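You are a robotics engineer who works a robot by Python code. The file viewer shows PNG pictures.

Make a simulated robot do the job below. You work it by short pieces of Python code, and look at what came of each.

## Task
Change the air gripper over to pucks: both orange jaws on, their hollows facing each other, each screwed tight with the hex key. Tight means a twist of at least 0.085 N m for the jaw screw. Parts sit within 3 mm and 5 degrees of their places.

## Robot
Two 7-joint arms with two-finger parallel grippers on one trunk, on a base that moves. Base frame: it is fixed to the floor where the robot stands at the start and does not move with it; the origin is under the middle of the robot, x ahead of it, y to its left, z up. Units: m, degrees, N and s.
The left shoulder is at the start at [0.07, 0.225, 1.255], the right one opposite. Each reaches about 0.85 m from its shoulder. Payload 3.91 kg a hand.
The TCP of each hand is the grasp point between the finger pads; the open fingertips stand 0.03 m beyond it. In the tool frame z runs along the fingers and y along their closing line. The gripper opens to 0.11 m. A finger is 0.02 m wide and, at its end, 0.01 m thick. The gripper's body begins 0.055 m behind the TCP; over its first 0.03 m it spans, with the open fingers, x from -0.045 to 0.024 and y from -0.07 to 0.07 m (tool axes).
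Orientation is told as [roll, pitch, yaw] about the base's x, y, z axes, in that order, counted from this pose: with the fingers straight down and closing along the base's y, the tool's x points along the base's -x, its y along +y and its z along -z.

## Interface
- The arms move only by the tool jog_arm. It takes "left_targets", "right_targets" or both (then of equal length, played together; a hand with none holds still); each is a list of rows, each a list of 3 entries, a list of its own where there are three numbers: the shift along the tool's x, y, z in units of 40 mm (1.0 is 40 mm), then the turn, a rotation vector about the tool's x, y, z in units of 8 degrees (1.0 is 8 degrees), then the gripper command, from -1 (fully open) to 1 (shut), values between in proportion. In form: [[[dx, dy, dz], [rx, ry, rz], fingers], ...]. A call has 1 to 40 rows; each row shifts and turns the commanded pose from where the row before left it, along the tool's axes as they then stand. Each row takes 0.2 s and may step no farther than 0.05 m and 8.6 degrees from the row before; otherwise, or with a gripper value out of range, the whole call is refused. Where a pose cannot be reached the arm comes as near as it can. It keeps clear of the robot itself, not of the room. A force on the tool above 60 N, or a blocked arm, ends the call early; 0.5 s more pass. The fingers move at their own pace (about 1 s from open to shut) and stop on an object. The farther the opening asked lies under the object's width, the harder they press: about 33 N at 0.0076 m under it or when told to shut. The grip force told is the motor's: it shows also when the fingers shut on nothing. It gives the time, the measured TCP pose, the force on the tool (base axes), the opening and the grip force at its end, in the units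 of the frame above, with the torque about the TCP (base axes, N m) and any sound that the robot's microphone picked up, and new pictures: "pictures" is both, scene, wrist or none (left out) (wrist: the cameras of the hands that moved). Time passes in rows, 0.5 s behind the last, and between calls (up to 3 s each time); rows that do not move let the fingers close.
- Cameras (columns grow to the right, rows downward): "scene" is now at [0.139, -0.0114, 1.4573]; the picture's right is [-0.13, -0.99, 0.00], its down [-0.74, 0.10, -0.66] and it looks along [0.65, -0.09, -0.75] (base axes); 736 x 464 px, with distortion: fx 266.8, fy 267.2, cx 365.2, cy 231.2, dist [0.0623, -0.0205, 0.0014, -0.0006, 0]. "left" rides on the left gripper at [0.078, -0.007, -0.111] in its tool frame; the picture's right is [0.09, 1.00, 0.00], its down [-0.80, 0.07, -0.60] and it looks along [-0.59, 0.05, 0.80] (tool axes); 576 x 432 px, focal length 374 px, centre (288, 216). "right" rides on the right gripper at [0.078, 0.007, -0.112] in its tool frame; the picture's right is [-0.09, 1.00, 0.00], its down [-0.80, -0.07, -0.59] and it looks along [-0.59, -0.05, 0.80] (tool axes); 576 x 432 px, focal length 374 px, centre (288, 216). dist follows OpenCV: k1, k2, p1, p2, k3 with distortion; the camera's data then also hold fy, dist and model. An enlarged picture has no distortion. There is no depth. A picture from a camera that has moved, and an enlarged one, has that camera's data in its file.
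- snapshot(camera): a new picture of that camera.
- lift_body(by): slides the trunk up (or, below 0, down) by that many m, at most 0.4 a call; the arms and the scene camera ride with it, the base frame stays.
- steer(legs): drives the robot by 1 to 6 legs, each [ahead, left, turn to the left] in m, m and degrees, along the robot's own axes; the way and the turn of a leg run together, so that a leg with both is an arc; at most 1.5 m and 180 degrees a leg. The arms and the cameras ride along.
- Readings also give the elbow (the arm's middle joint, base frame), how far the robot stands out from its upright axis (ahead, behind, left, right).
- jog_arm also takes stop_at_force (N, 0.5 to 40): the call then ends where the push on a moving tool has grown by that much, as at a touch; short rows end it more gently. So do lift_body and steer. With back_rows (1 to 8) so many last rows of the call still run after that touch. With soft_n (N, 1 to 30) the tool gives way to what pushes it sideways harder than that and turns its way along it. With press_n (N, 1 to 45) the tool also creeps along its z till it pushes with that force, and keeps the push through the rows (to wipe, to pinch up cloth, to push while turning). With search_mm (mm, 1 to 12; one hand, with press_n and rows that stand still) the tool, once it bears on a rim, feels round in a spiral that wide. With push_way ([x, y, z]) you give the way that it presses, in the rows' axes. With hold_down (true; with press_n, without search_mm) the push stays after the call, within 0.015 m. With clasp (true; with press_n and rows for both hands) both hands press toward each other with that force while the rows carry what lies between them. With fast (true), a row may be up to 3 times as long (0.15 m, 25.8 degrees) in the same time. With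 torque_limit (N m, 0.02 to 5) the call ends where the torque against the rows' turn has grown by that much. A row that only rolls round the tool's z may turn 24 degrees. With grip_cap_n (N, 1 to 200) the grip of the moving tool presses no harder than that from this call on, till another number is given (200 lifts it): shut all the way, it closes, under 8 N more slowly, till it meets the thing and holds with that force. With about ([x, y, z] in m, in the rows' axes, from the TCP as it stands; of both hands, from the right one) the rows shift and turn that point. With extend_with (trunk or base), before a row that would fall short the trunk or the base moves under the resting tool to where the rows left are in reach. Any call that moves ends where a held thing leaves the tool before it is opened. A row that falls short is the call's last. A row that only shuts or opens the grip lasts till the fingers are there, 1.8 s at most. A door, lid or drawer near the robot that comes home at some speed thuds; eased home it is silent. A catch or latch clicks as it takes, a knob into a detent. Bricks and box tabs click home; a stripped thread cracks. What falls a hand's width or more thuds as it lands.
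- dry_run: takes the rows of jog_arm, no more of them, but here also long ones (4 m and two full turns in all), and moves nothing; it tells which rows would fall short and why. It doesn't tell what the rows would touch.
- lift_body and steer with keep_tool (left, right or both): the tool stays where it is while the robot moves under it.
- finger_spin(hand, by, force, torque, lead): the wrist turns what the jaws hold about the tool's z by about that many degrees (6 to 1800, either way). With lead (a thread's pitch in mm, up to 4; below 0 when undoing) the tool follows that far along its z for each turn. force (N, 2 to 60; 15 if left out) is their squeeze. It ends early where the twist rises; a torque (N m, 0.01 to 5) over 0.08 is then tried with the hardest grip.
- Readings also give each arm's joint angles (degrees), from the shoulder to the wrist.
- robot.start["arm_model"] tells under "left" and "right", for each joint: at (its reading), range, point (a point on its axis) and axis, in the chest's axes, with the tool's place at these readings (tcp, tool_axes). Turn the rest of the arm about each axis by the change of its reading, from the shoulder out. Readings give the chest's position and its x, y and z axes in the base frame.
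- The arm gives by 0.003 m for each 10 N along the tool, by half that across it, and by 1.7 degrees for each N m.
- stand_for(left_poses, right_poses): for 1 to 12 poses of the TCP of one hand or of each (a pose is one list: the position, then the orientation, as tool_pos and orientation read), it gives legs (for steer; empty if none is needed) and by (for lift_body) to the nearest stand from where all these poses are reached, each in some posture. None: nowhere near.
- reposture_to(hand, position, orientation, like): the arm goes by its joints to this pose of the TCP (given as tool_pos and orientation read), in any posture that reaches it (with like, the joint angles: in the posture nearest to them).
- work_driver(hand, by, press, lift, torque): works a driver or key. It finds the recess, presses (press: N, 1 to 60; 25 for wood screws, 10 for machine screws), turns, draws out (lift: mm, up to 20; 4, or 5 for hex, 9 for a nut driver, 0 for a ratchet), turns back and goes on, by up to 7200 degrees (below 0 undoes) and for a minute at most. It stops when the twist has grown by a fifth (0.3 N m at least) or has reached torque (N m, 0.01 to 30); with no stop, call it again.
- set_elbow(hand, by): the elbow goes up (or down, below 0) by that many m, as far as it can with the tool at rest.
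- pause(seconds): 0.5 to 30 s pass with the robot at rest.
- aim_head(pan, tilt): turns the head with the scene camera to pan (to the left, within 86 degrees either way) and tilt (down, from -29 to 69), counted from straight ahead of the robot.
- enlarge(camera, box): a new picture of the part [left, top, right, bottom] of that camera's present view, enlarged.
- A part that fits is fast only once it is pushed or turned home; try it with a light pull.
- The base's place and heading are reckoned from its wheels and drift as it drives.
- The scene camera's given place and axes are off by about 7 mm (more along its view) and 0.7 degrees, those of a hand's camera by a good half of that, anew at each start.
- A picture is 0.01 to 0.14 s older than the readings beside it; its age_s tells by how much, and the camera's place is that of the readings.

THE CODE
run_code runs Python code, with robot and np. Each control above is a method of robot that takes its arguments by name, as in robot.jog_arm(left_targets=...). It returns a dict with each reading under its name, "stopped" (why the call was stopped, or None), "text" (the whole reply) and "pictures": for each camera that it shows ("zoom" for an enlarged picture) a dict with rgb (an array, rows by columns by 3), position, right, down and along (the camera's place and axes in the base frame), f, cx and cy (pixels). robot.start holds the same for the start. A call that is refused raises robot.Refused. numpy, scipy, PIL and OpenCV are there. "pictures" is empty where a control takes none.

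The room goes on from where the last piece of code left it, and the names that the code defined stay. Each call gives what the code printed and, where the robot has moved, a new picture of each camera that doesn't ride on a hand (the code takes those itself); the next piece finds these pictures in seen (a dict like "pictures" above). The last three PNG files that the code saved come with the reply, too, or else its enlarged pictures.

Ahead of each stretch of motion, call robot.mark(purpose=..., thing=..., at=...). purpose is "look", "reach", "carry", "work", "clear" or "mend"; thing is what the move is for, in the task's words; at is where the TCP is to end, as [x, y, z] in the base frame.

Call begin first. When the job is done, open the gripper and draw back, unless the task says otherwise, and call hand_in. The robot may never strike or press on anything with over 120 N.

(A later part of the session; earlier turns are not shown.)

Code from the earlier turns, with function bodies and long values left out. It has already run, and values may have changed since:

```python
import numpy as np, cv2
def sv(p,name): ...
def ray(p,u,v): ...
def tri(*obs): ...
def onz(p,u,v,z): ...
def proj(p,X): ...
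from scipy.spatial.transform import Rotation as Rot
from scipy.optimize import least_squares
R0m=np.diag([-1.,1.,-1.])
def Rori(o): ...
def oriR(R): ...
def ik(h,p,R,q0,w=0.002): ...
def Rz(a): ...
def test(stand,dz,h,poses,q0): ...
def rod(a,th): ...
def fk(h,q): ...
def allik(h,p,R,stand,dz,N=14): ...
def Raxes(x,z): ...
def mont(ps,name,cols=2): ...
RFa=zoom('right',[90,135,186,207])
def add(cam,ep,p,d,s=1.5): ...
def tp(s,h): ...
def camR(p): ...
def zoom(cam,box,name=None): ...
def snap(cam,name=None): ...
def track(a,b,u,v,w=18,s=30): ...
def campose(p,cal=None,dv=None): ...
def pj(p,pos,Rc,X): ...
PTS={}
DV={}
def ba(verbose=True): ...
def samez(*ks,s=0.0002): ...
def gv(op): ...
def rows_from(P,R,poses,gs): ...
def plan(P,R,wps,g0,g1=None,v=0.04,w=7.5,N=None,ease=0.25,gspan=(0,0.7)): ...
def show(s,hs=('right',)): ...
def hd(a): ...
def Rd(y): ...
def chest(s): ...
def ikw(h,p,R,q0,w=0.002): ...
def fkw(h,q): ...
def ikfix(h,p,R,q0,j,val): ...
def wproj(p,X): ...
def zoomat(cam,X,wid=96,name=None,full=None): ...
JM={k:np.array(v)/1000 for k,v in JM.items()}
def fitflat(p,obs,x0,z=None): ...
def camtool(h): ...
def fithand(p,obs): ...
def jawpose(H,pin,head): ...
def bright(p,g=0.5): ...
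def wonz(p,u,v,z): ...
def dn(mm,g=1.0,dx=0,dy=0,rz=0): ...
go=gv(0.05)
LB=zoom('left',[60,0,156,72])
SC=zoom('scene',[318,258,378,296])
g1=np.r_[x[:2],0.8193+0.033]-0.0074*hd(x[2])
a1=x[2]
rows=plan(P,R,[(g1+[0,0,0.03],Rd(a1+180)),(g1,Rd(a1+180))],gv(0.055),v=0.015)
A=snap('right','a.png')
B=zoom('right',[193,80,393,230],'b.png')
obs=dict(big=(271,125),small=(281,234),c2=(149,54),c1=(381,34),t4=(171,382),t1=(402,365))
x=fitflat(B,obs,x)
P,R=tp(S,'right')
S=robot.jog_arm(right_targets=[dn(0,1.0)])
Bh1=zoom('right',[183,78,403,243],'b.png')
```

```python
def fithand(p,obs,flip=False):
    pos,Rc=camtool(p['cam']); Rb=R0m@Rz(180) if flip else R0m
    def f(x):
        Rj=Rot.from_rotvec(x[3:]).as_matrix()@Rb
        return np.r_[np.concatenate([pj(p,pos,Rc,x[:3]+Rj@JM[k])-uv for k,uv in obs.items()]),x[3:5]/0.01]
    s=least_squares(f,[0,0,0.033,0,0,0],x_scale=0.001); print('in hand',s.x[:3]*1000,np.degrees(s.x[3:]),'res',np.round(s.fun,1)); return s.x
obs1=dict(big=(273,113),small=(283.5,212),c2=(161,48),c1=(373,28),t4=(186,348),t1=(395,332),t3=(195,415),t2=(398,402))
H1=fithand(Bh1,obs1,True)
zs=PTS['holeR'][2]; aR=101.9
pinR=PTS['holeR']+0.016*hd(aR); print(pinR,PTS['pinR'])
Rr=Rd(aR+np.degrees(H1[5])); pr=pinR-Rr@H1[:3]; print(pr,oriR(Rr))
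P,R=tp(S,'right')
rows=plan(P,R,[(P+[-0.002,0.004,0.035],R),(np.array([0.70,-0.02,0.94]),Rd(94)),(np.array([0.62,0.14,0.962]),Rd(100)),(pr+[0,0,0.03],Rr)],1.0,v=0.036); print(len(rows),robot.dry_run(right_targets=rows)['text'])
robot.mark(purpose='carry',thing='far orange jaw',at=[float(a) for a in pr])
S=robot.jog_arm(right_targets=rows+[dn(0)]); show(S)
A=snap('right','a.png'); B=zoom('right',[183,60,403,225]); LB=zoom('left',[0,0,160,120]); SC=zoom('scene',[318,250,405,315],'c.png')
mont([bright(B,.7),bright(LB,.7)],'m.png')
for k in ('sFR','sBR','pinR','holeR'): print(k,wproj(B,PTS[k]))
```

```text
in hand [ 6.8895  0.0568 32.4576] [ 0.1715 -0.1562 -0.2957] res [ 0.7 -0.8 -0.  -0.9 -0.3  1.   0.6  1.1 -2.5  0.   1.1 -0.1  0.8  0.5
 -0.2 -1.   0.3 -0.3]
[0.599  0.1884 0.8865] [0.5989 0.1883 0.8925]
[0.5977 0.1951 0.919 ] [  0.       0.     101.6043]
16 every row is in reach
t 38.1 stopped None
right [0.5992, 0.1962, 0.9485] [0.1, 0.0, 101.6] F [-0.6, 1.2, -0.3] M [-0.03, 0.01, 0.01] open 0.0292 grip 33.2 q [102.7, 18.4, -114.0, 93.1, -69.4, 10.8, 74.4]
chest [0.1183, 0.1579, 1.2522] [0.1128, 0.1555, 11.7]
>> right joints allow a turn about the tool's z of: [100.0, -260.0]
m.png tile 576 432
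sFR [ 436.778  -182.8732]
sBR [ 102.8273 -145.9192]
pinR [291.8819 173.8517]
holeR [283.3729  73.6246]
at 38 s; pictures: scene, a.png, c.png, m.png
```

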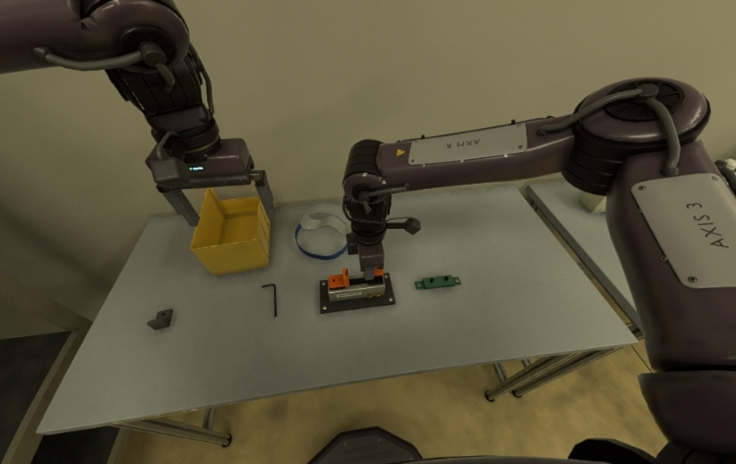

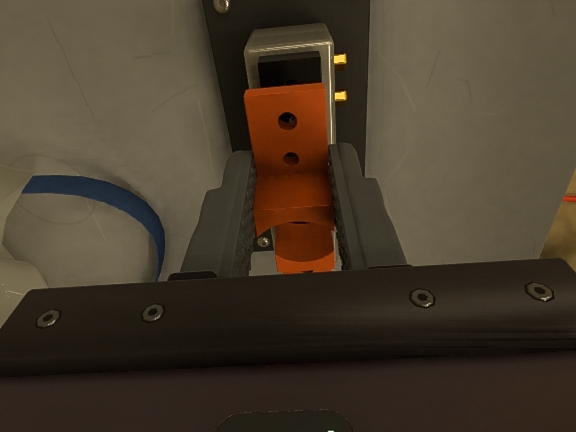

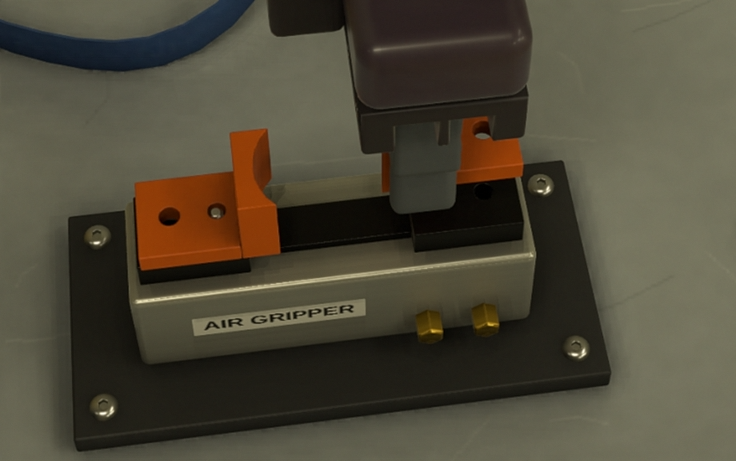

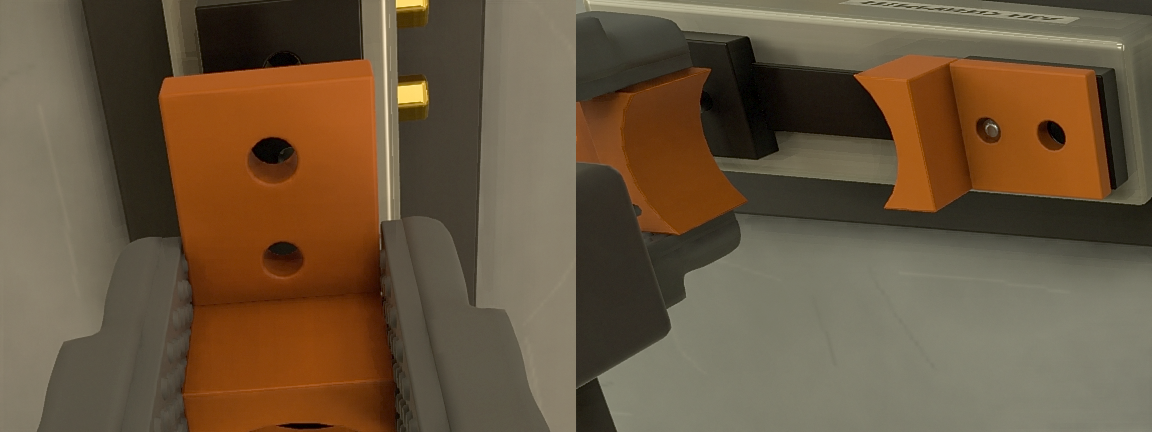

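```python
C=zoom('right',[205,0,335,97]); D=zoom('right',[240,205,336,277])
mont([bright(C,.5),bright(D,.7)],'m.png')
for k in ('sBR','holeR'): print(k,wproj(C,PTS[k]))
print(wproj(D,PTS['sBL']))
```

```text
m.png tile 576 432
sBR [76.5893 18.8865]
holeR [382.1393 390.4359]
[142.5116 225.1562]
at 38 s; pictures: m.png
```

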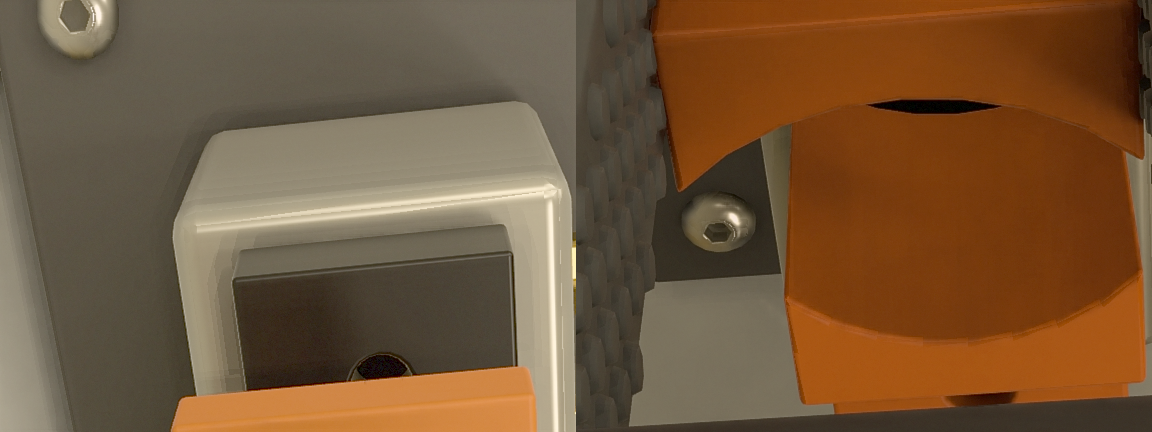

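```python
add('right',1,C,dict(sBR=(75,17),holeR=(381,385)),2); add('right',1,D,dict(sBL=(142,227)),3)
ba(False)
def truetcp(p):
    P,R=p['tcp']; dv=DV.get(p['view'],np.zeros(6)); return P+dv[:3],Rot.from_rotvec(dv[3:]).as_matrix()@R
Pt,Rt=truetcp(C); zs=PTS['holeR'][2]
ho=wonz(C,381,385,zs); e1=wonz(C,233,280,zs); e2=wonz(C,512,252,zs); print(ho,PTS['holeR'],(e1+e2)/2,np.degrees(np.arctan2(*(e1-e2)[1::-1]))+90)
H1=fithand(Bh1,obs1,True)
pinR=ho+0.016*hd(aR); Rr=Rd(aR+np.degrees(H1[5])); pr=pinR-Rr@H1[:3]; print(pr,Rt.T@(pr-Pt)*1000)
robot.mark(purpose='carry',thing='far orange jaw',at=[float(a) for a in pr])
rows=plan(Pt,Rt,[(pr+[0,0,0.018],Rr),(pr+[0,0,0.009],Rr)],1.0,v=0.005,ease=0.05)
S=robot.jog_arm(right_targets=rows+[dn(1.5)]*8,stop_at_force=4); show(S)
B=zoom('right',[183,60,403,225]); SC=zoom('scene',[345,255,405,293],'c.png'); sv({'rgb':bright(B,.7)},'b.png')
```

```text
[0.6024 0.1726 0.8863] [0.6024 0.1727 0.8863] [0.6047 0.1612 0.8863] 102.04488107791416
in hand [ 6.6641  0.0202 32.8349] [ 0.1458 -0.153  -0.329 ] res [ 0.7 -0.8 -0.1 -0.9 -0.3  1.   0.6  1.1 -2.5  0.   1.1 -0.1  0.8  0.5
 -0.2 -1.   0.3 -0.3]
[0.5978 0.1948 0.9192] [ 1.3655  1.5917 29.3323]
t 41.3 stopped stopped in row 13 (right hand): the force on the tool changed by as much as was asked; the commanded pose now lies on the row's line, as far along as the tool got
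right [0.5973, 0.1939, 0.921] [-0.3, 0.0, 101.6] F [0.9, 0.8, -0.2] M [0.04, 0.0, -0.04] open 0.0292 grip 32.8 q [99.6, 17.9, -116.0, 92.3, -66.4, 7.7, 74.2]
chest [0.1192, 0.1588, 1.2552] [0.1128, 0.1555, 11.7]
>> right joints allow a turn about the tool's z of: [100.0, -260.0]
>> stopped in row 13 (right hand): the force on the tool changed by as much as was asked; the commanded pose now lies on the row's line, as far along as the tool got
at 41 s; pictures: scene, c.png, b.png
```

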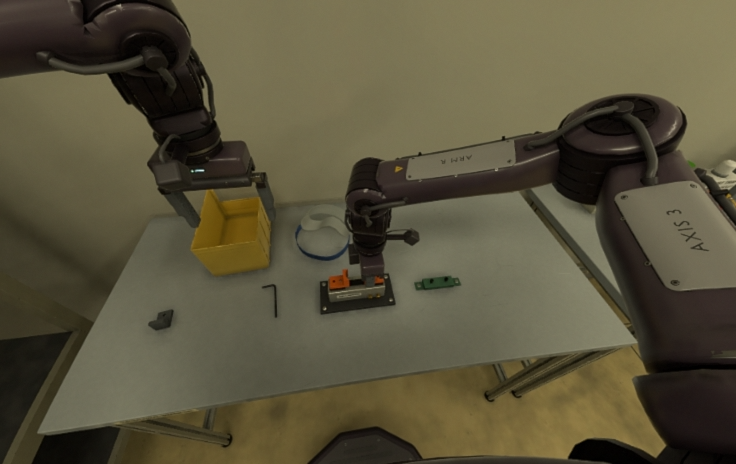

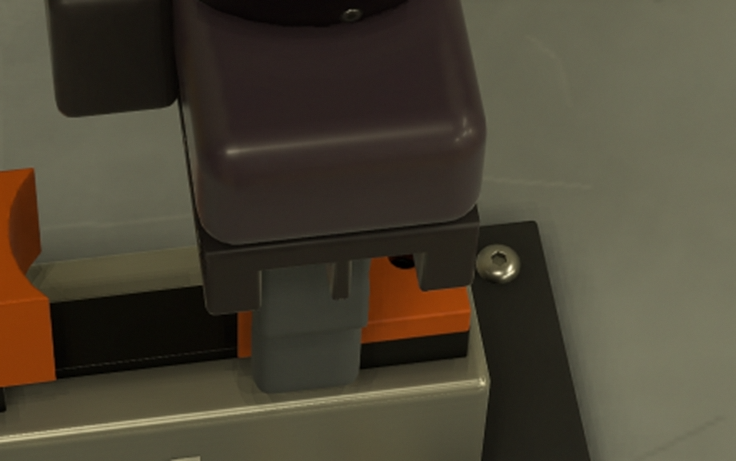

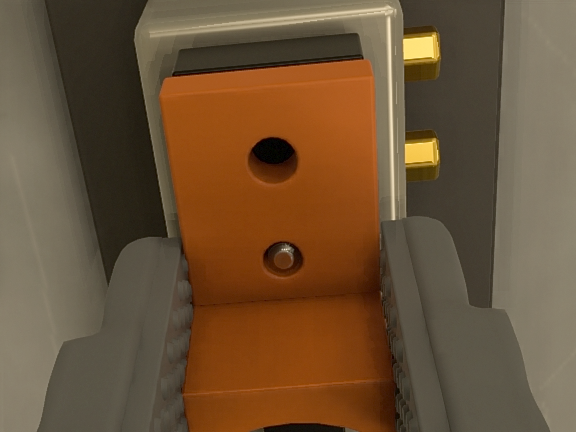

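```python
robot.mark(purpose='work',thing='far orange jaw',at=[float(a) for a in pr])
S=robot.jog_arm(right_targets=[dn(0)]*4,press_n=8); show(S)
Bseat=zoom('right',[183,60,403,225])
P,R=tp(S,'right'); PR_seat=P.copy()
robot.mark(purpose='clear',thing='far orange jaw',at=[float(a) for a in P+[0,0,0.045]])
S=robot.jog_arm(right_targets=[dn(0,go),dn(-1,go),dn(-8,go),dn(-14,go),dn(-14,go),dn(-9,go)]); show(S)
A=snap('right'); B=zoomat('right',pinR+[0,0,0.010],180,None,A); LB=zoom('left',[0,0,160,120]); SC=zoom('scene',[318,250,405,305],'c.png')
mont([bright(B,.7),bright(LB,.7)],'m.png')
# finger profile from the open-hand picture
pos,Rc=camtool('right')
def toolpt(p,u,v,ax,val):
    pos,Rc=camtool(p['cam']); d=Rc@np.array([(u-p['cx'])/p['f'],(v-p['cy'])/p['f'],1]); return pos+d*(val-pos[ax])/d[ax]
for uv in [(404,139),(357,139),(290,146),(250,190),(146,348),(36,381)]: print(uv,[toolpt(dict(RFa,cam='right'),*uv,0,xx)*1000 for xx in (0.0095,0.007)])
```

```text
t 42.3 stopped None
right [0.5971, 0.1939, 0.9209] [-0.2, 0.1, 101.6] F [-1.1, -0.6, 8.3] M [-0.06, 0.15, -0.01] open 0.0292 grip 33.2 q [99.4, 17.7, -116.0, 91.8, -66.5, 7.9, 74.0]
chest [0.1178, 0.1576, 1.2563] [0.1128, 0.1555, 11.7]
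>> right joints allow a turn about the tool's z of: [100.0, -260.0]
t 44.4 stopped None
right [0.5979, 0.1948, 0.9626] [-0.2, 0.0, 101.6] F [0.1, -0.3, -0.6] M [0.01, 0.02, 0.04] open 0.0505 grip 0.1 q [103.5, 19.2, -112.8, 94.3, -70.8, 11.0, 74.7]
chest [0.1195, 0.1574, 1.2544] [0.1128, 0.1555, 11.7]
>> right joints allow a turn about the tool's z of: [100.0, -260.0]
m.png tile 576 432
(404, 139) [array([  9.5   , -55.6903,  30.0277]), array([  7.    , -57.9453,  35.189 ])]
(357, 139) [array([  9.5   , -59.2133,  30.6082]), array([  7.    , -61.5982,  35.7909])]
(290, 146) [array([  9.5   , -63.9171,  30.3375]), array([  7.    , -66.4757,  35.5102])]
(250, 190) [array([  9.5   , -64.61  ,  24.1208]), array([  7.    , -67.1942,  29.0641])]
(146, 348) [array([  9.5   , -64.1633,   4.3725]), array([  7.    , -66.731 ,   8.5868])]
(36, 381) [array([  9.5   , -69.7883,   1.4928]), array([  7.    , -72.5636,   5.6009])]
at 44 s; pictures: scene, c.png, m.png
```

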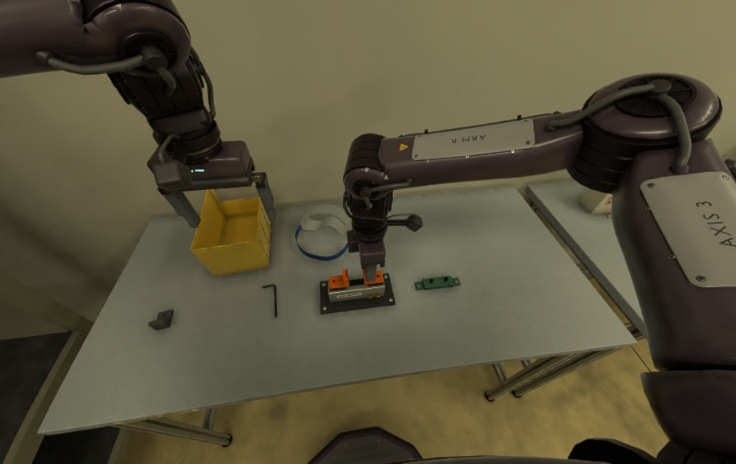

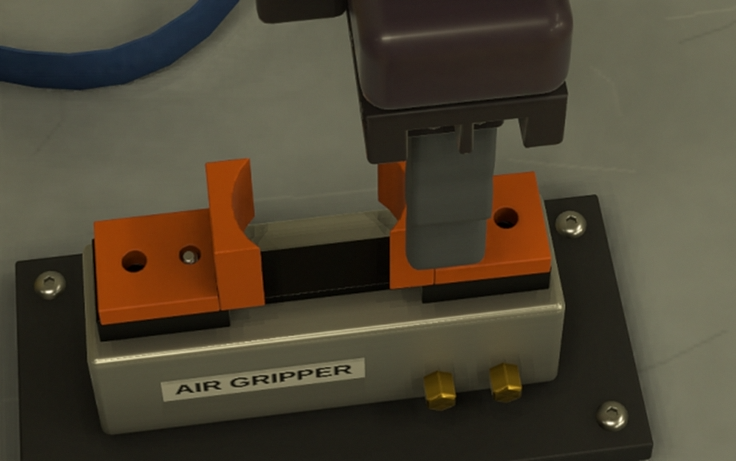

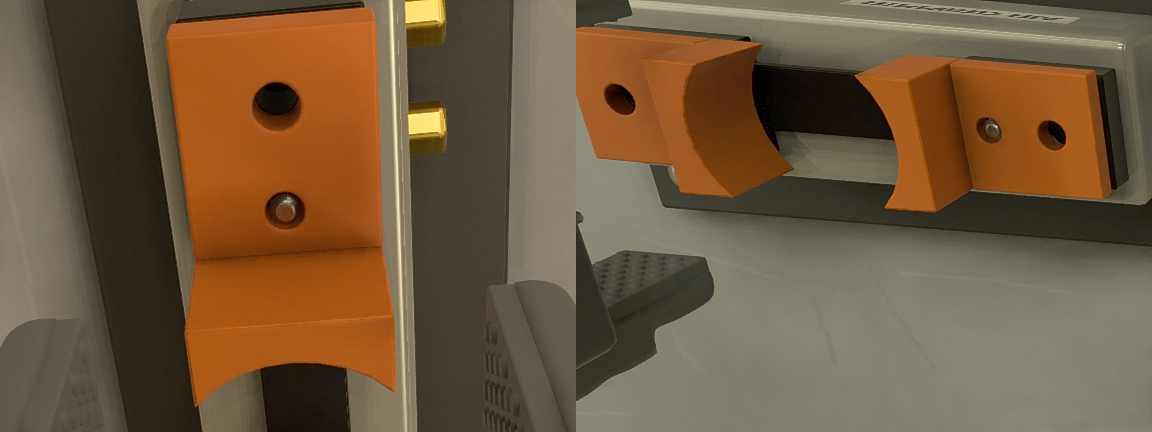

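```python
add('right',1,B,dict(JRbig=(276.5,106),pinR=(286,211),JRc2=(168,39),JRc1=(377,21)),1.5)
add('right',1,Bseat,dict(JRbig=(273,160),pinR=(283.5,259.5),JRc2=(161,95),JRc1=(373,75)),1.5)
add('left',1,LB,dict(JRbig=(44,99),JLbig=(476,135)),1.5)
add('scene',1,SC,dict(JLbig=(134,261),JRbig=(507,217),sBL=(49,283),sBR=(571,222),sFR=(612,413),JLc2=(99,311),JLc1=(94,221),JRc1=(552,259),JRc2=(534,172)),1.5)
ba(False)
for k in ('pinL','holeL','JLbig','JLc1','JLc2','pinR','holeR','JRbig','JRc1','JRc2','scrL','scrR'): print(k,PTS[k])
gs=PTS['scrL']+[0,0,0.025]
P,R=tp(S,'right')
rows=plan(P,R,[(np.array([0.61,0.13,0.958]),Rd(102)),(gs+[0,0,0.03],Rd(102))],go,gv(0.026),v=0.032); print(len(rows),robot.dry_run(right_targets=rows)['text'])
robot.mark(purpose='reach',thing='jaw screw',at=[float(a) for a in gs])
S=robot.jog_arm(right_targets=rows); show(S); print(gs)
A=snap('right','a.png'); B=zoomat('right',PTS['scrL'],96,None,A); C=zoomat('right',PTS['scrR'],96,None,A)
mont([bright(B,.5),bright(C,.5)],'m.png'); print(wproj(B,PTS['scrL']),wproj(C,PTS['scrR']))
```

```text
pinL [0.5833 0.2629 0.8928]
holeL [0.5801 0.2784 0.8866]
JLbig [0.5798 0.2783 0.8942]
JLc1 [0.592  0.2918 0.8941]
JLc2 [0.5629 0.2857 0.8942]
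pinR [0.5989 0.1886 0.8928]
holeR [0.6023 0.1727 0.8866]
JRbig [0.6024 0.1723 0.8937]
JRc1 [0.5897 0.1587 0.8933]
JRc2 [0.619  0.1649 0.8932]
scrL [0.6322 0.0301 0.8434]
scrR [ 0.6404 -0.009   0.8433]
8 every row is in reach
t 47.5 stopped None
right [0.6316, 0.0313, 0.8991] [-0.2, -0.1, 102.0] F [0.6, -1.1, -0.3] M [0.0, -0.01, 0.01] open 0.0266 grip 0.0 q [102.2, 42.5, -124.3, 99.2, -62.7, 4.5, 55.0]
chest [0.1192, 0.1564, 1.2557] [0.1128, 0.1555, 11.7]
>> right joints allow a turn about the tool's z of: [120.0, -230.0]
[0.6322 0.0301 0.8684]
m.png tile 576 432
[290.9911 217.486 ] [288.2119 217.7798]
at 48 s; pictures: scene, a.png, m.png
```

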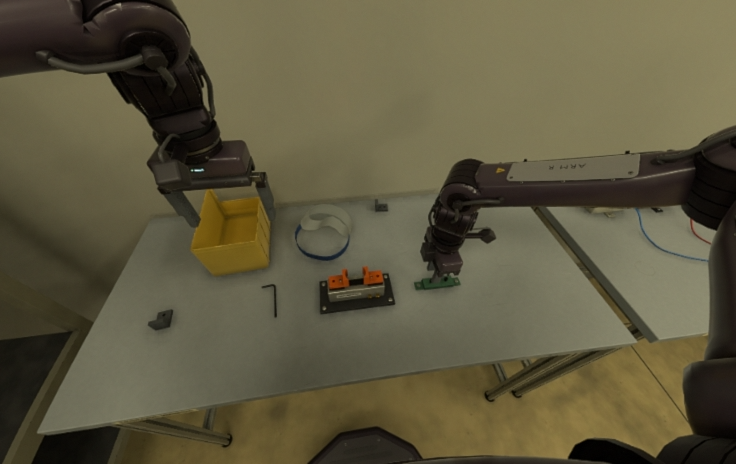

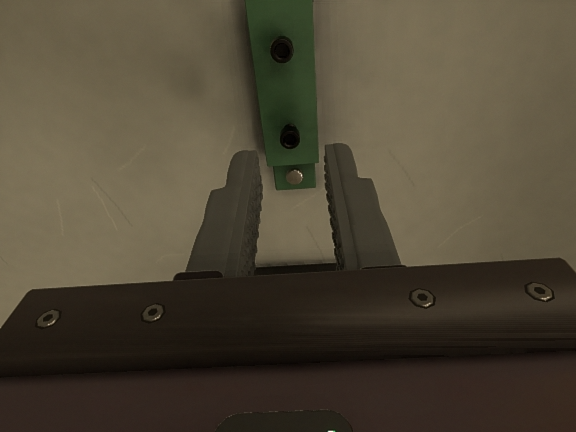

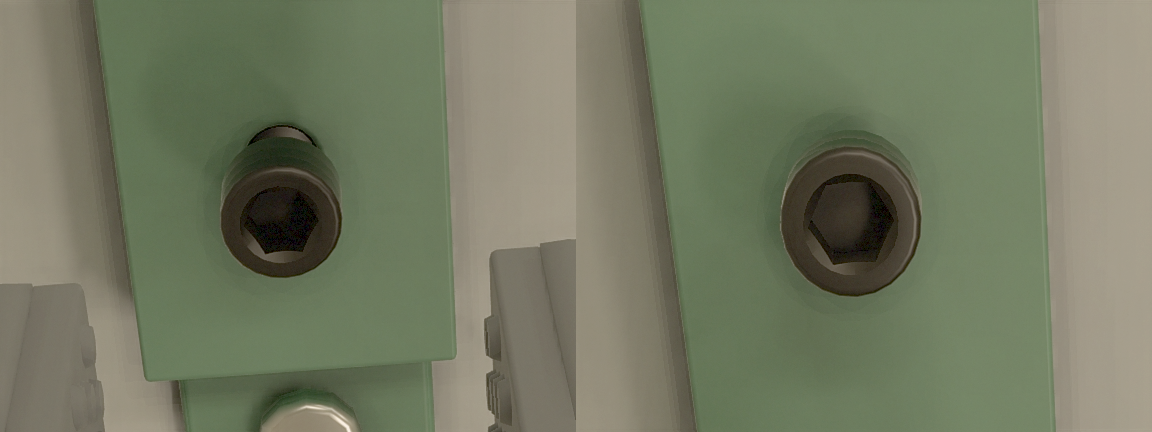

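```python
add('right',1,B,dict(scrL=(281,222)),1.5); add('right',1,C,dict(scrR=(274,221)),1.5); add('right',1,A,dict(rivL=(294.3,177)),0.6)
ba(False); Pt,Rt=truetcp(B)
print(PTS['scrL'],PTS['scrR'],DV[B['view']][:3]*1000)
hs=wonz(B,281,222,PTS['scrL'][2]); gs=hs+[0,0,0.0248]; print(hs,Rt.T@(gs-Pt)*1000)
rows=plan(Pt,Rt,[(gs+[0,0,0.012],Rd(102)),(gs,Rd(102))],gv(0.026),gv(0.02),v=0.009)
robot.mark(purpose='reach',thing='jaw screw',at=[float(a) for a in gs])
S=robot.jog_arm(right_targets=rows); show(S); print(gs)
B=zoom('right',[245,120,341,192]); SC=zoom('scene',[408,258,468,296],'c.png'); sv({'rgb':bright(B,.5)},'b.png')
print(pj(B,*camtool('right'),np.array([0,0,0.0248])))
```

```text
[0.6324 0.0303 0.8432] [ 0.6407 -0.0089  0.8432] [-0.5193 -0.2929 -0.1144]
[0.6324 0.0303 0.8432] [ 1.0182 -1.0809 30.9581]
t 48.8 stopped None
right [0.6328, 0.0295, 0.8669] [0.0, 0.4, 102.0] F [0.1, -0.4, 0.7] M [-0.02, 0.0, -0.03] open 0.0206 grip 0.1 q [98.0, 40.7, -125.1, 95.8, -59.9, 2.7, 53.9]
chest [0.1193, 0.1565, 1.2557] [0.1128, 0.1555, 11.7]
>> right joints allow a turn about the tool's z of: [130.0, -230.0]
[0.6324 0.0303 0.868 ]
[285.0114 325.9013]
at 49 s; pictures: scene, c.png, b.png
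```

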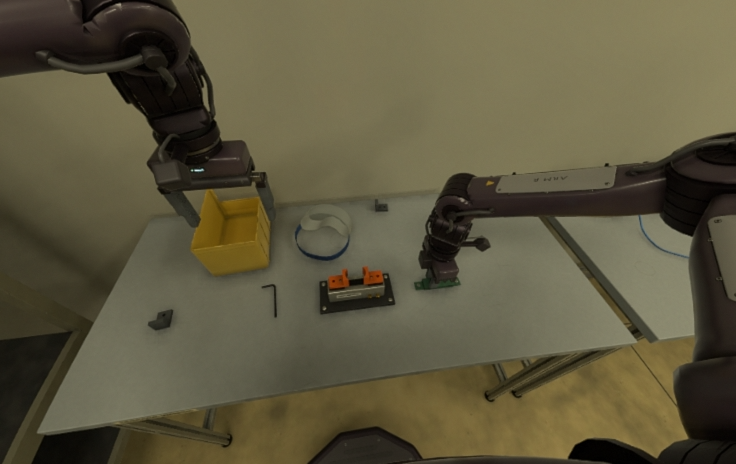

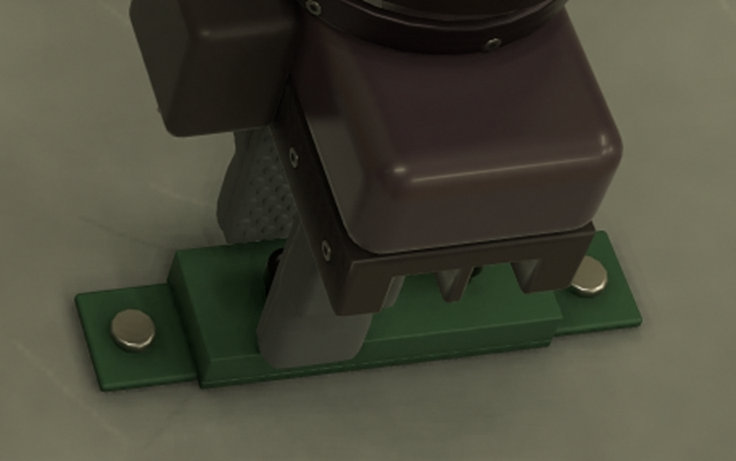

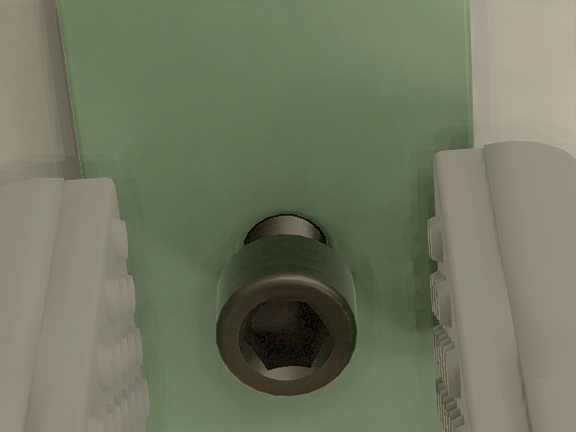

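```python
S=robot.jog_arm(right_targets=[dn(0,1.0)]); show(S)
Pgrip=tp(S,'right')[0]
B0=zoom('right',[245,120,341,192])
hR=PTS['JRbig']; hL=PTS['JLbig']
robot.mark(purpose='carry',thing='jaw screw',at=[float(a) for a in hL+[0,0,0.04]])
S=robot.jog_arm(right_targets=[dn(-2),dn(-5),dn(-8),dn(-10)]); show(S)
B=zoom('right',[245,120,341,192]); SC=zoom('scene',[408,250,468,288],'c.png'); mont([bright(B0,.5),bright(B,.5)],'m.png')
```

```text
t 49.6 stopped None
right [0.633, 0.0294, 0.8669] [0.1, 0.3, 102.0] F [-0.7, 0.5, -0.1] M [0.0, 0.0, -0.02] open 0.009 grip 32.9 q [98.0, 40.7, -125.1, 95.7, -59.9, 2.8, 53.8]
chest [0.1193, 0.1565, 1.2557] [0.1128, 0.1555, 11.7]
>> right joints allow a turn about the tool's z of: [130.0, -230.0]
t 50.8 stopped None
right [0.632, 0.0289, 0.8917] [0.1, 0.3, 102.0] F [-0.1, 0.1, 0.1] M [-0.03, 0.0, 0.03] open 0.009 grip 32.7 q [102.1, 41.5, -125.4, 98.2, -62.0, 4.8, 54.8]
chest [0.1198, 0.1571, 1.2539] [0.1128, 0.1555, 11.7]
>> right joints allow a turn about the tool's z of: [120.0, -230.0]
m.png tile 576 432
at 51 s; pictures: scene, c.png, m.png
```

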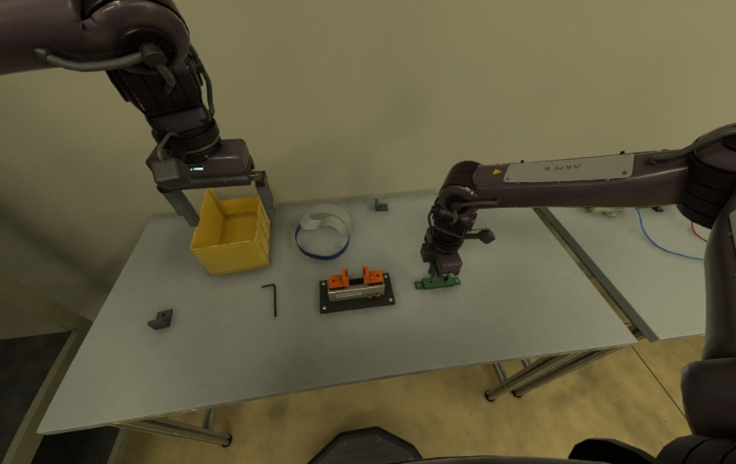

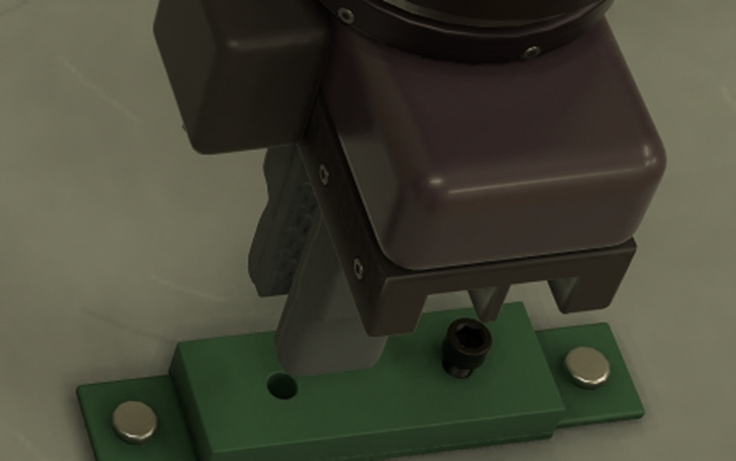

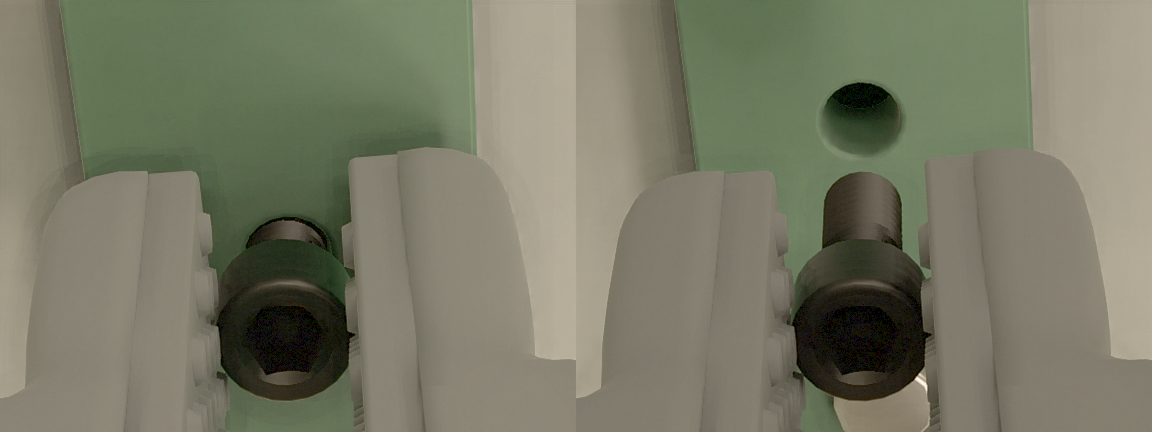

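```python
print('head',toolpt(B,286,340.5,2,0.0237)*1000,'tip edge',[toolpt(B,286.5,172,0,xx)*1000 for xx in (0.002,0.0026)])
for z in (0.0237,0.03,0.04,0.045): print(z,pj(B,*camtool('right'),np.array([0,0,z])))
Bs1=B
P,R=tp(S,'right'); ZP=0.8937
hov=np.r_[hL[:2],ZP+0.012+0.045]
rows=plan(P,R,[(np.array([0.622,0.075,0.955]),Rd(102)),(np.array([0.605,0.16,0.985]),Rd(102)),(np.array([0.586,0.25,0.982]),Rd(102)),(hov+[0,0,0.012],Rd(102)),(hov,Rd(102))],1.0,v=0.03); print(len(rows),robot.dry_run(right_targets=rows)['text'])
robot.mark(purpose='carry',thing='jaw screw',at=[float(a) for a in hov-[0,0,0.019]])
S=robot.jog_arm(right_targets=rows+[dn(0)]); show(S); print(hov)
B=zoom('right',[233,95,353,185]); LB=zoom('left',[75,0,171,72]); SC=zoom('scene',[312,258,372,296],'c.png')
mont([bright(B,.6),bright(LB,.6)],'m.png'); print(wproj(B,hL))
```

```text
head [-0.5168  0.0193 23.7   ] tip edge [array([ 2.    ,  0.3965, 44.3387]), array([ 2.6   ,  0.4363, 43.1111])]
0.0237 [285.1122 333.9812]
0.03 [284.5505 288.9282]
0.04 [283.7291 223.0514]
0.045 [283.3475 192.4454]
14 every row is in reach
t 54.7 stopped None
right [0.5805, 0.2797, 0.9511] [0.0, -0.1, 102.0] F [0.3, 0.6, 0.0] M [0.0, -0.03, 0.0] open 0.009 grip 33.0 q [102.7, 3.7, -114.2, 83.3, -67.9, 15.0, 79.7]
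chest [0.1185, 0.1582, 1.2548] [0.1128, 0.1555, 11.7]
>> right joints allow a turn about the tool's z of: [100.0, -270.0]
[0.5798 0.2784 0.9507]
m.png tile 576 432
[291.9746 207.9444]
at 55 s; pictures: scene, c.png, m.png
```

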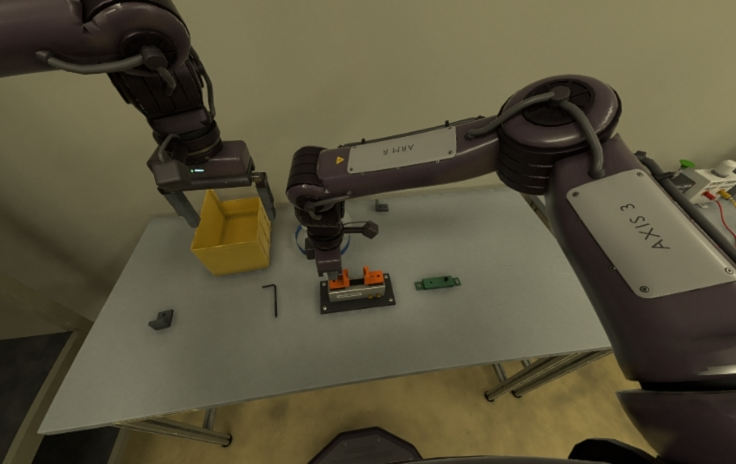

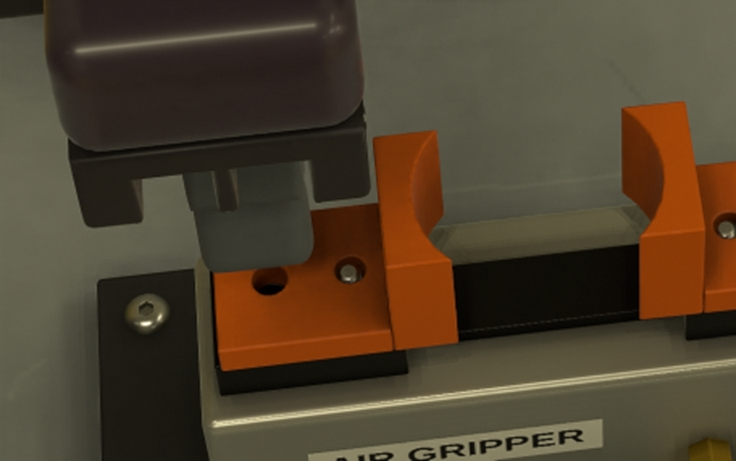

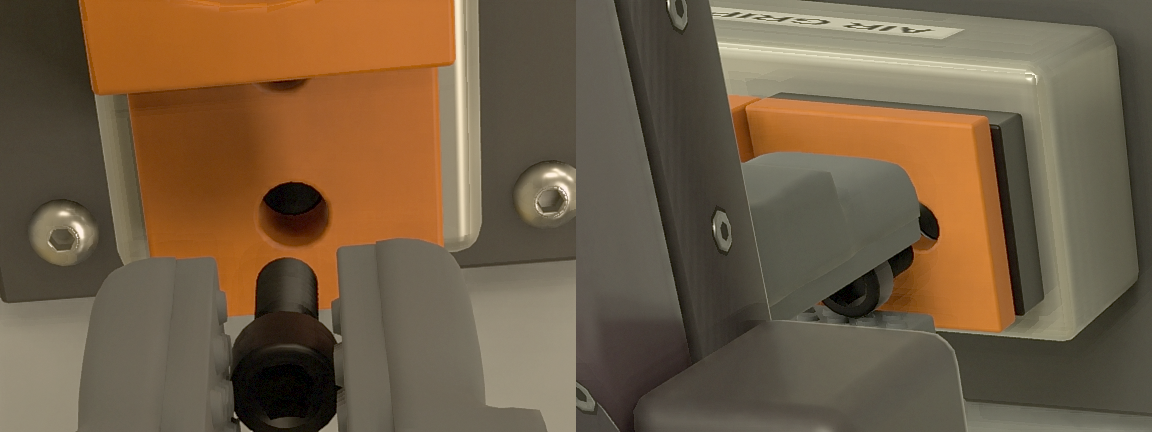

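```python
add('right',1,B,dict(JLbig=(293.5,213.5),sBL=(63,236),sFL=(549,198)),1.5)
ba(False); Pt,Rt=truetcp(B); print(PTS['JLbig'],PTS['holeL'],DV[B['view']][:3]*1000)
ho=wonz(B,293.5,213.5,PTS['JLbig'][2]); print(ho,'in tool',Rt.T@(ho-Pt)*1000)
tip=toolpt(Bs1,286.5,172,2,0.0437)-[0.0024,0,0]; print('tip',tip*1000)
tip=np.array([-0.0003,0.0003,0.0437])
tgt=ho-Rd(102)@tip
rows=plan(Pt,Rt,[(tgt+[0,0,0.006],Rd(102)),(tgt+[0,0,0.002],Rd(102))],1.0,v=0.004,ease=0.05)
S=robot.jog_arm(right_targets=rows+[dn(1.5)]*9,stop_at_force=3); show(S); print(tgt)
B=zoom('right',[233,95,353,185]); LB=zoom('left',[75,0,171,72]); SC=zoom('scene',[312,258,372,296],'c.png')
mont([bright(B,.6),bright(LB,.6)],'m.png')
```

```text
[0.5798 0.2785 0.8941] [0.58   0.2786 0.8866] [ 0.1724 -0.4848 -0.1128]
[0.5798 0.2784 0.8941] in tool [ 0.675   1.0501 56.8399]
tip [-0.0734  0.4192 43.7   ]
t 57.7 stopped stopped in row 12 (right hand): the force on the tool changed by as much as was asked; the commanded pose now lies on the row's line, as far along as the tool got
right [0.5799, 0.2776, 0.9298] [0.0, 0.0, 102.0] F [0.0, -0.6, -0.4] M [0.02, 0.01, -0.05] open 0.009 grip 33.2 q [101.2, 2.8, -116.5, 82.6, -65.3, 14.1, 80.1]
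chest [0.1187, 0.1589, 1.2542] [0.1128, 0.1555, 11.7]
>> right joints allow a turn about the tool's z of: [100.0, -270.0]
>> stopped in row 12 (right hand): the force on the tool changed by as much as was asked; the commanded pose now lies on the row's line, as far along as the tool got
[0.5801 0.2782 0.9378]
m.png tile 576 432
at 58 s; pictures: scene, c.png, m.png
```

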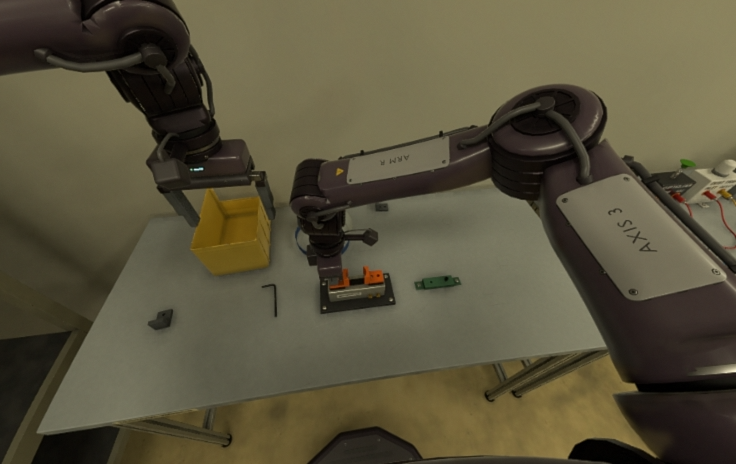

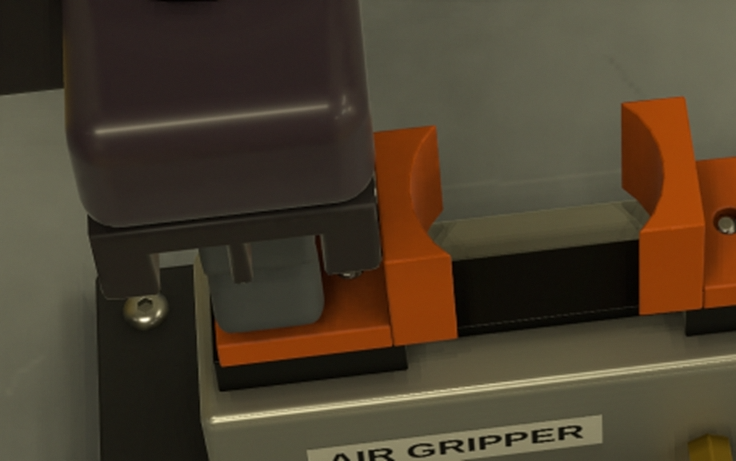

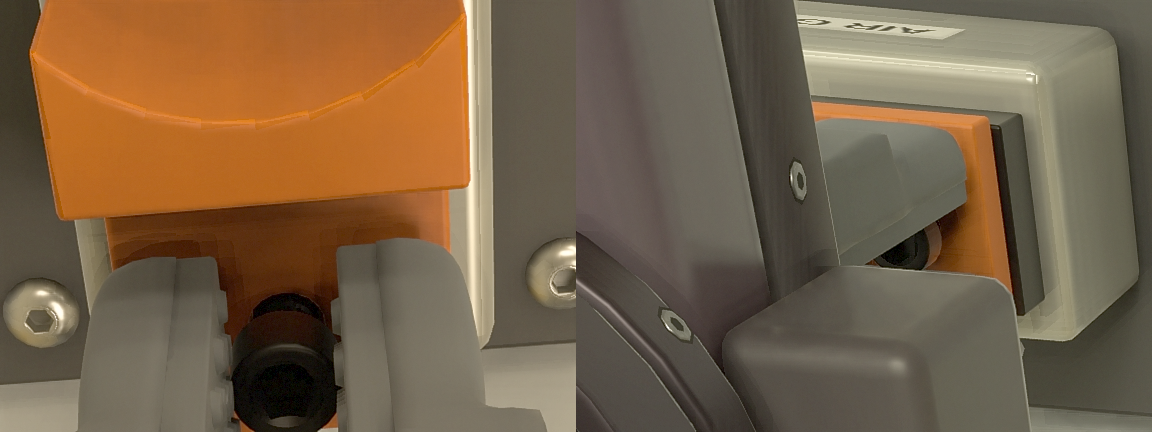

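```python
P,R=tp(S,'right')
robot.mark(purpose='work',thing='jaw screw',at=[float(a) for a in P-[0,0,0.003]])
S=robot.finger_spin(hand='right',by=1080,force=15,torque=0.05,lead=1.0); show(S)
B=zoom('right',[233,95,353,185]); LB=zoom('left',[75,0,171,72]); SC=zoom('scene',[312,258,372,296],'c.png')
mont([bright(B,.6),bright(LB,.6)],'m.png')
```

```text
t 121.6 stopped None
right [0.5811, 0.2782, 0.927] [0.4, 0.2, 101.4] F [0.0, -0.2, 0.3] M [-0.01, -0.03, -0.01] open 0.0167 grip 0.1 q [85.3, 6.2, -94.6, 76.5, -84.1, -3.2, 70.6]
chest [0.1189, 0.1571, 1.2517] [0.1128, 0.1555, 11.7]
>> fingers rolled: 1080.0
>> strokes: 7
m.png tile 576 432
at 122 s; pictures: scene, c.png, m.png
```

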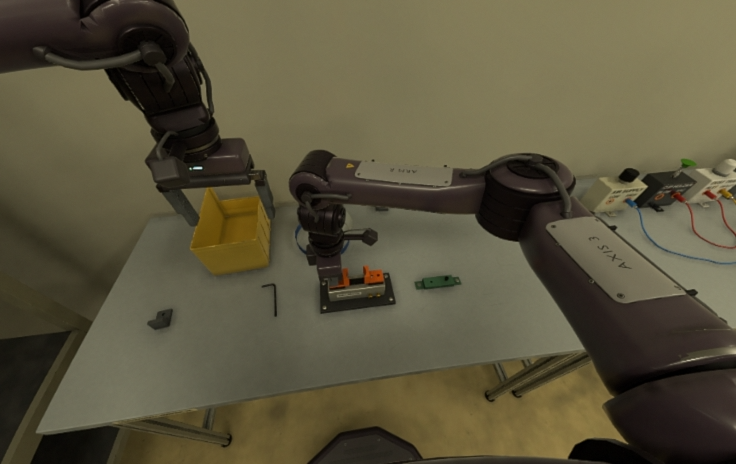

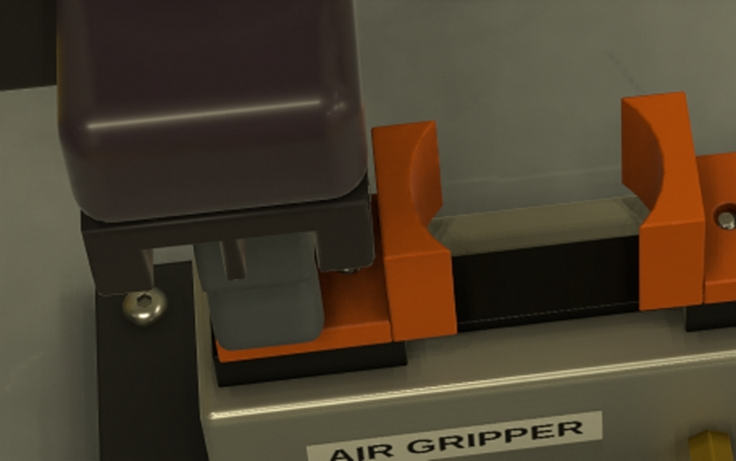

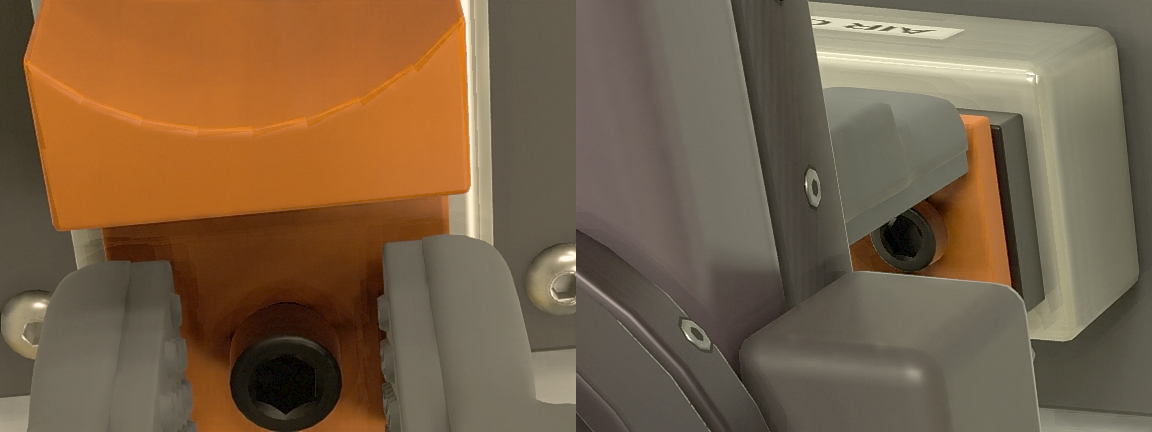

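```python
P,R=tp(S,'right'); Bspin=B; LBspin=LB
g=gv(0.02)
gs=PTS['scrR']+[0,0,0.0245]
rows=plan(P,R,[(P+[0,0,0.028],Rd(102)),(np.array([0.588,0.245,0.972]),Rd(102)),(np.array([0.607,0.15,0.968]),Rd(102)),(np.array([0.632,0.03,0.92]),Rd(102)),(gs+[0,0,0.025],Rd(102))],gv(0.0167),gv(0.024),v=0.03,gspan=(0.15,0.6)); print(len(rows),robot.dry_run(right_targets=rows)['text'])
robot.mark(purpose='reach',thing='second jaw screw',at=[float(a) for a in gs])
S=robot.jog_arm(right_targets=rows); show(S); print(gs)
A=snap('right'); B=zoomat('right',PTS['scrR'],96,None,A); LB=zoom('left',[75,0,171,72]); SC=zoom('scene',[312,258,372,296],'c.png')
mont([bright(B,.5),bright(LB,.5)],'m.png'); print(wproj(B,PTS['scrR']))
```

```text
16 every row is in reach
t 126.0 stopped None
right [0.6397, -0.0081, 0.892] [-0.1, -0.3, 101.8] F [0.4, -0.3, 0.5] M [0.01, 0.01, -0.01] open 0.0239 grip 0.0 q [103.3, 47.3, -127.1, 98.2, -61.3, 5.0, 49.3]
chest [0.1194, 0.1556, 1.2536] [0.1128, 0.1555, 11.7]
>> right joints allow a turn about the tool's z of: [130.0, -230.0]
[ 0.6407 -0.0089  0.8676]
m.png tile 576 432
[290.0455 216.1624]
at 126 s; pictures: scene, c.png, m.png
```

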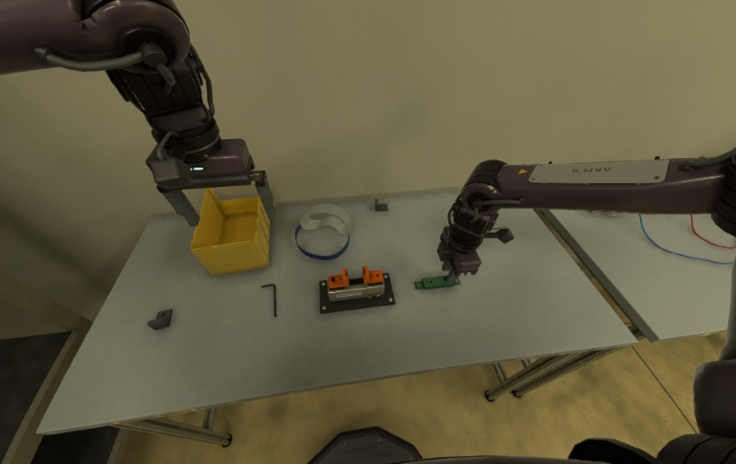

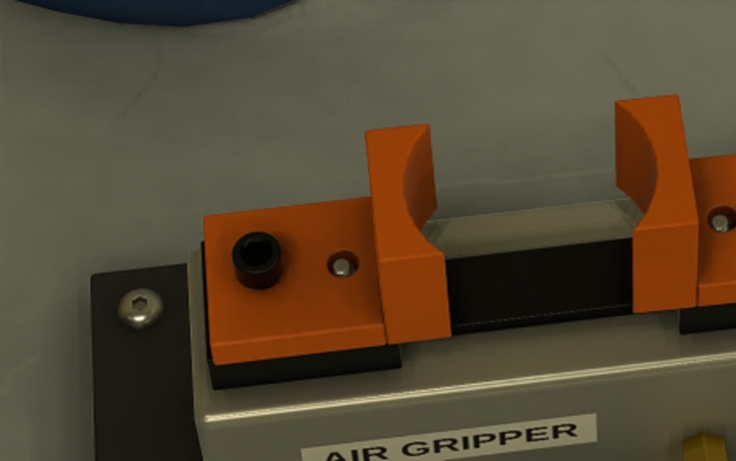

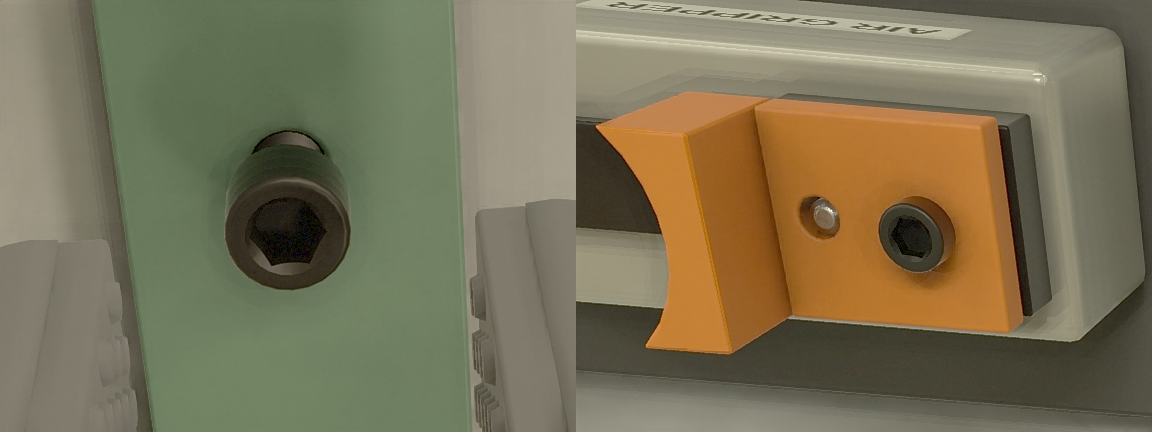

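```python
add('left',1,LB,dict(SLtop=(335,238),JLc2=(420,124),JLc1=(434,331),pinL=(247,213)),2); add('scene',1,SC,dict(SLtop=(257,253),pinL=(341,266),sBL=(140,305),JLc2=(213,347),JLc1=(205,216)),2); add('right',1,Bspin,dict(SLtop=(286,384),sBL=(30,331),sFL=(566,285)),2)
add('right',1,B,dict(scrR=(288,233)),1.5)
ba(False); Pt,Rt=truetcp(B); print(PTS['SLtop'],PTS['JLbig'],PTS['scrR'],DV[B['view']][:3]*1000)
hs=wonz(B,288,233,PTS['scrR'][2]); gs=hs+[0,0,0.0248]; print(hs,Rt.T@(gs-Pt)*1000)
rows=plan(Pt,Rt,[(gs+[0,0,0.010],Rd(102)),(gs,Rd(102))],gv(0.024),gv(0.02),v=0.008)
robot.mark(purpose='reach',thing='second jaw screw',at=[float(a) for a in gs])
S=robot.jog_arm(right_targets=rows); show(S); print(gs)
B=zoom('right',[245,120,341,192]); sv({'rgb':bright(B,.5)},'b.png')
print(pj(B,*camtool('right'),np.array([0,0,tp(S,'right')[0][2]-hs[2]])))
```

```text
[0.5802 0.2785 0.9019] [0.58   0.2785 0.8941] [ 0.6407 -0.0087  0.8437] [-0.085  -0.7472 -0.2797]
[ 0.6407 -0.0086  0.8437] [ 0.1045 -1.0281 23.2154]
t 127.4 stopped None
right [0.6392, -0.0087, 0.8689] [0.0, 0.1, 102.2] F [-0.2, 0.4, -0.6] M [0.01, 0.02, 0.03] open 0.0199 grip 0.1 q [99.1, 46.3, -125.9, 95.7, -60.2, 3.2, 47.9]
chest [0.1187, 0.1559, 1.2528] [0.1128, 0.1555, 11.7]
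>> right joints allow a turn about the tool's z of: [130.0, -220.0]
[ 0.6407 -0.0086  0.8685]
[284.9743 323.0459]
at 127 s; pictures: scene, b.png
```

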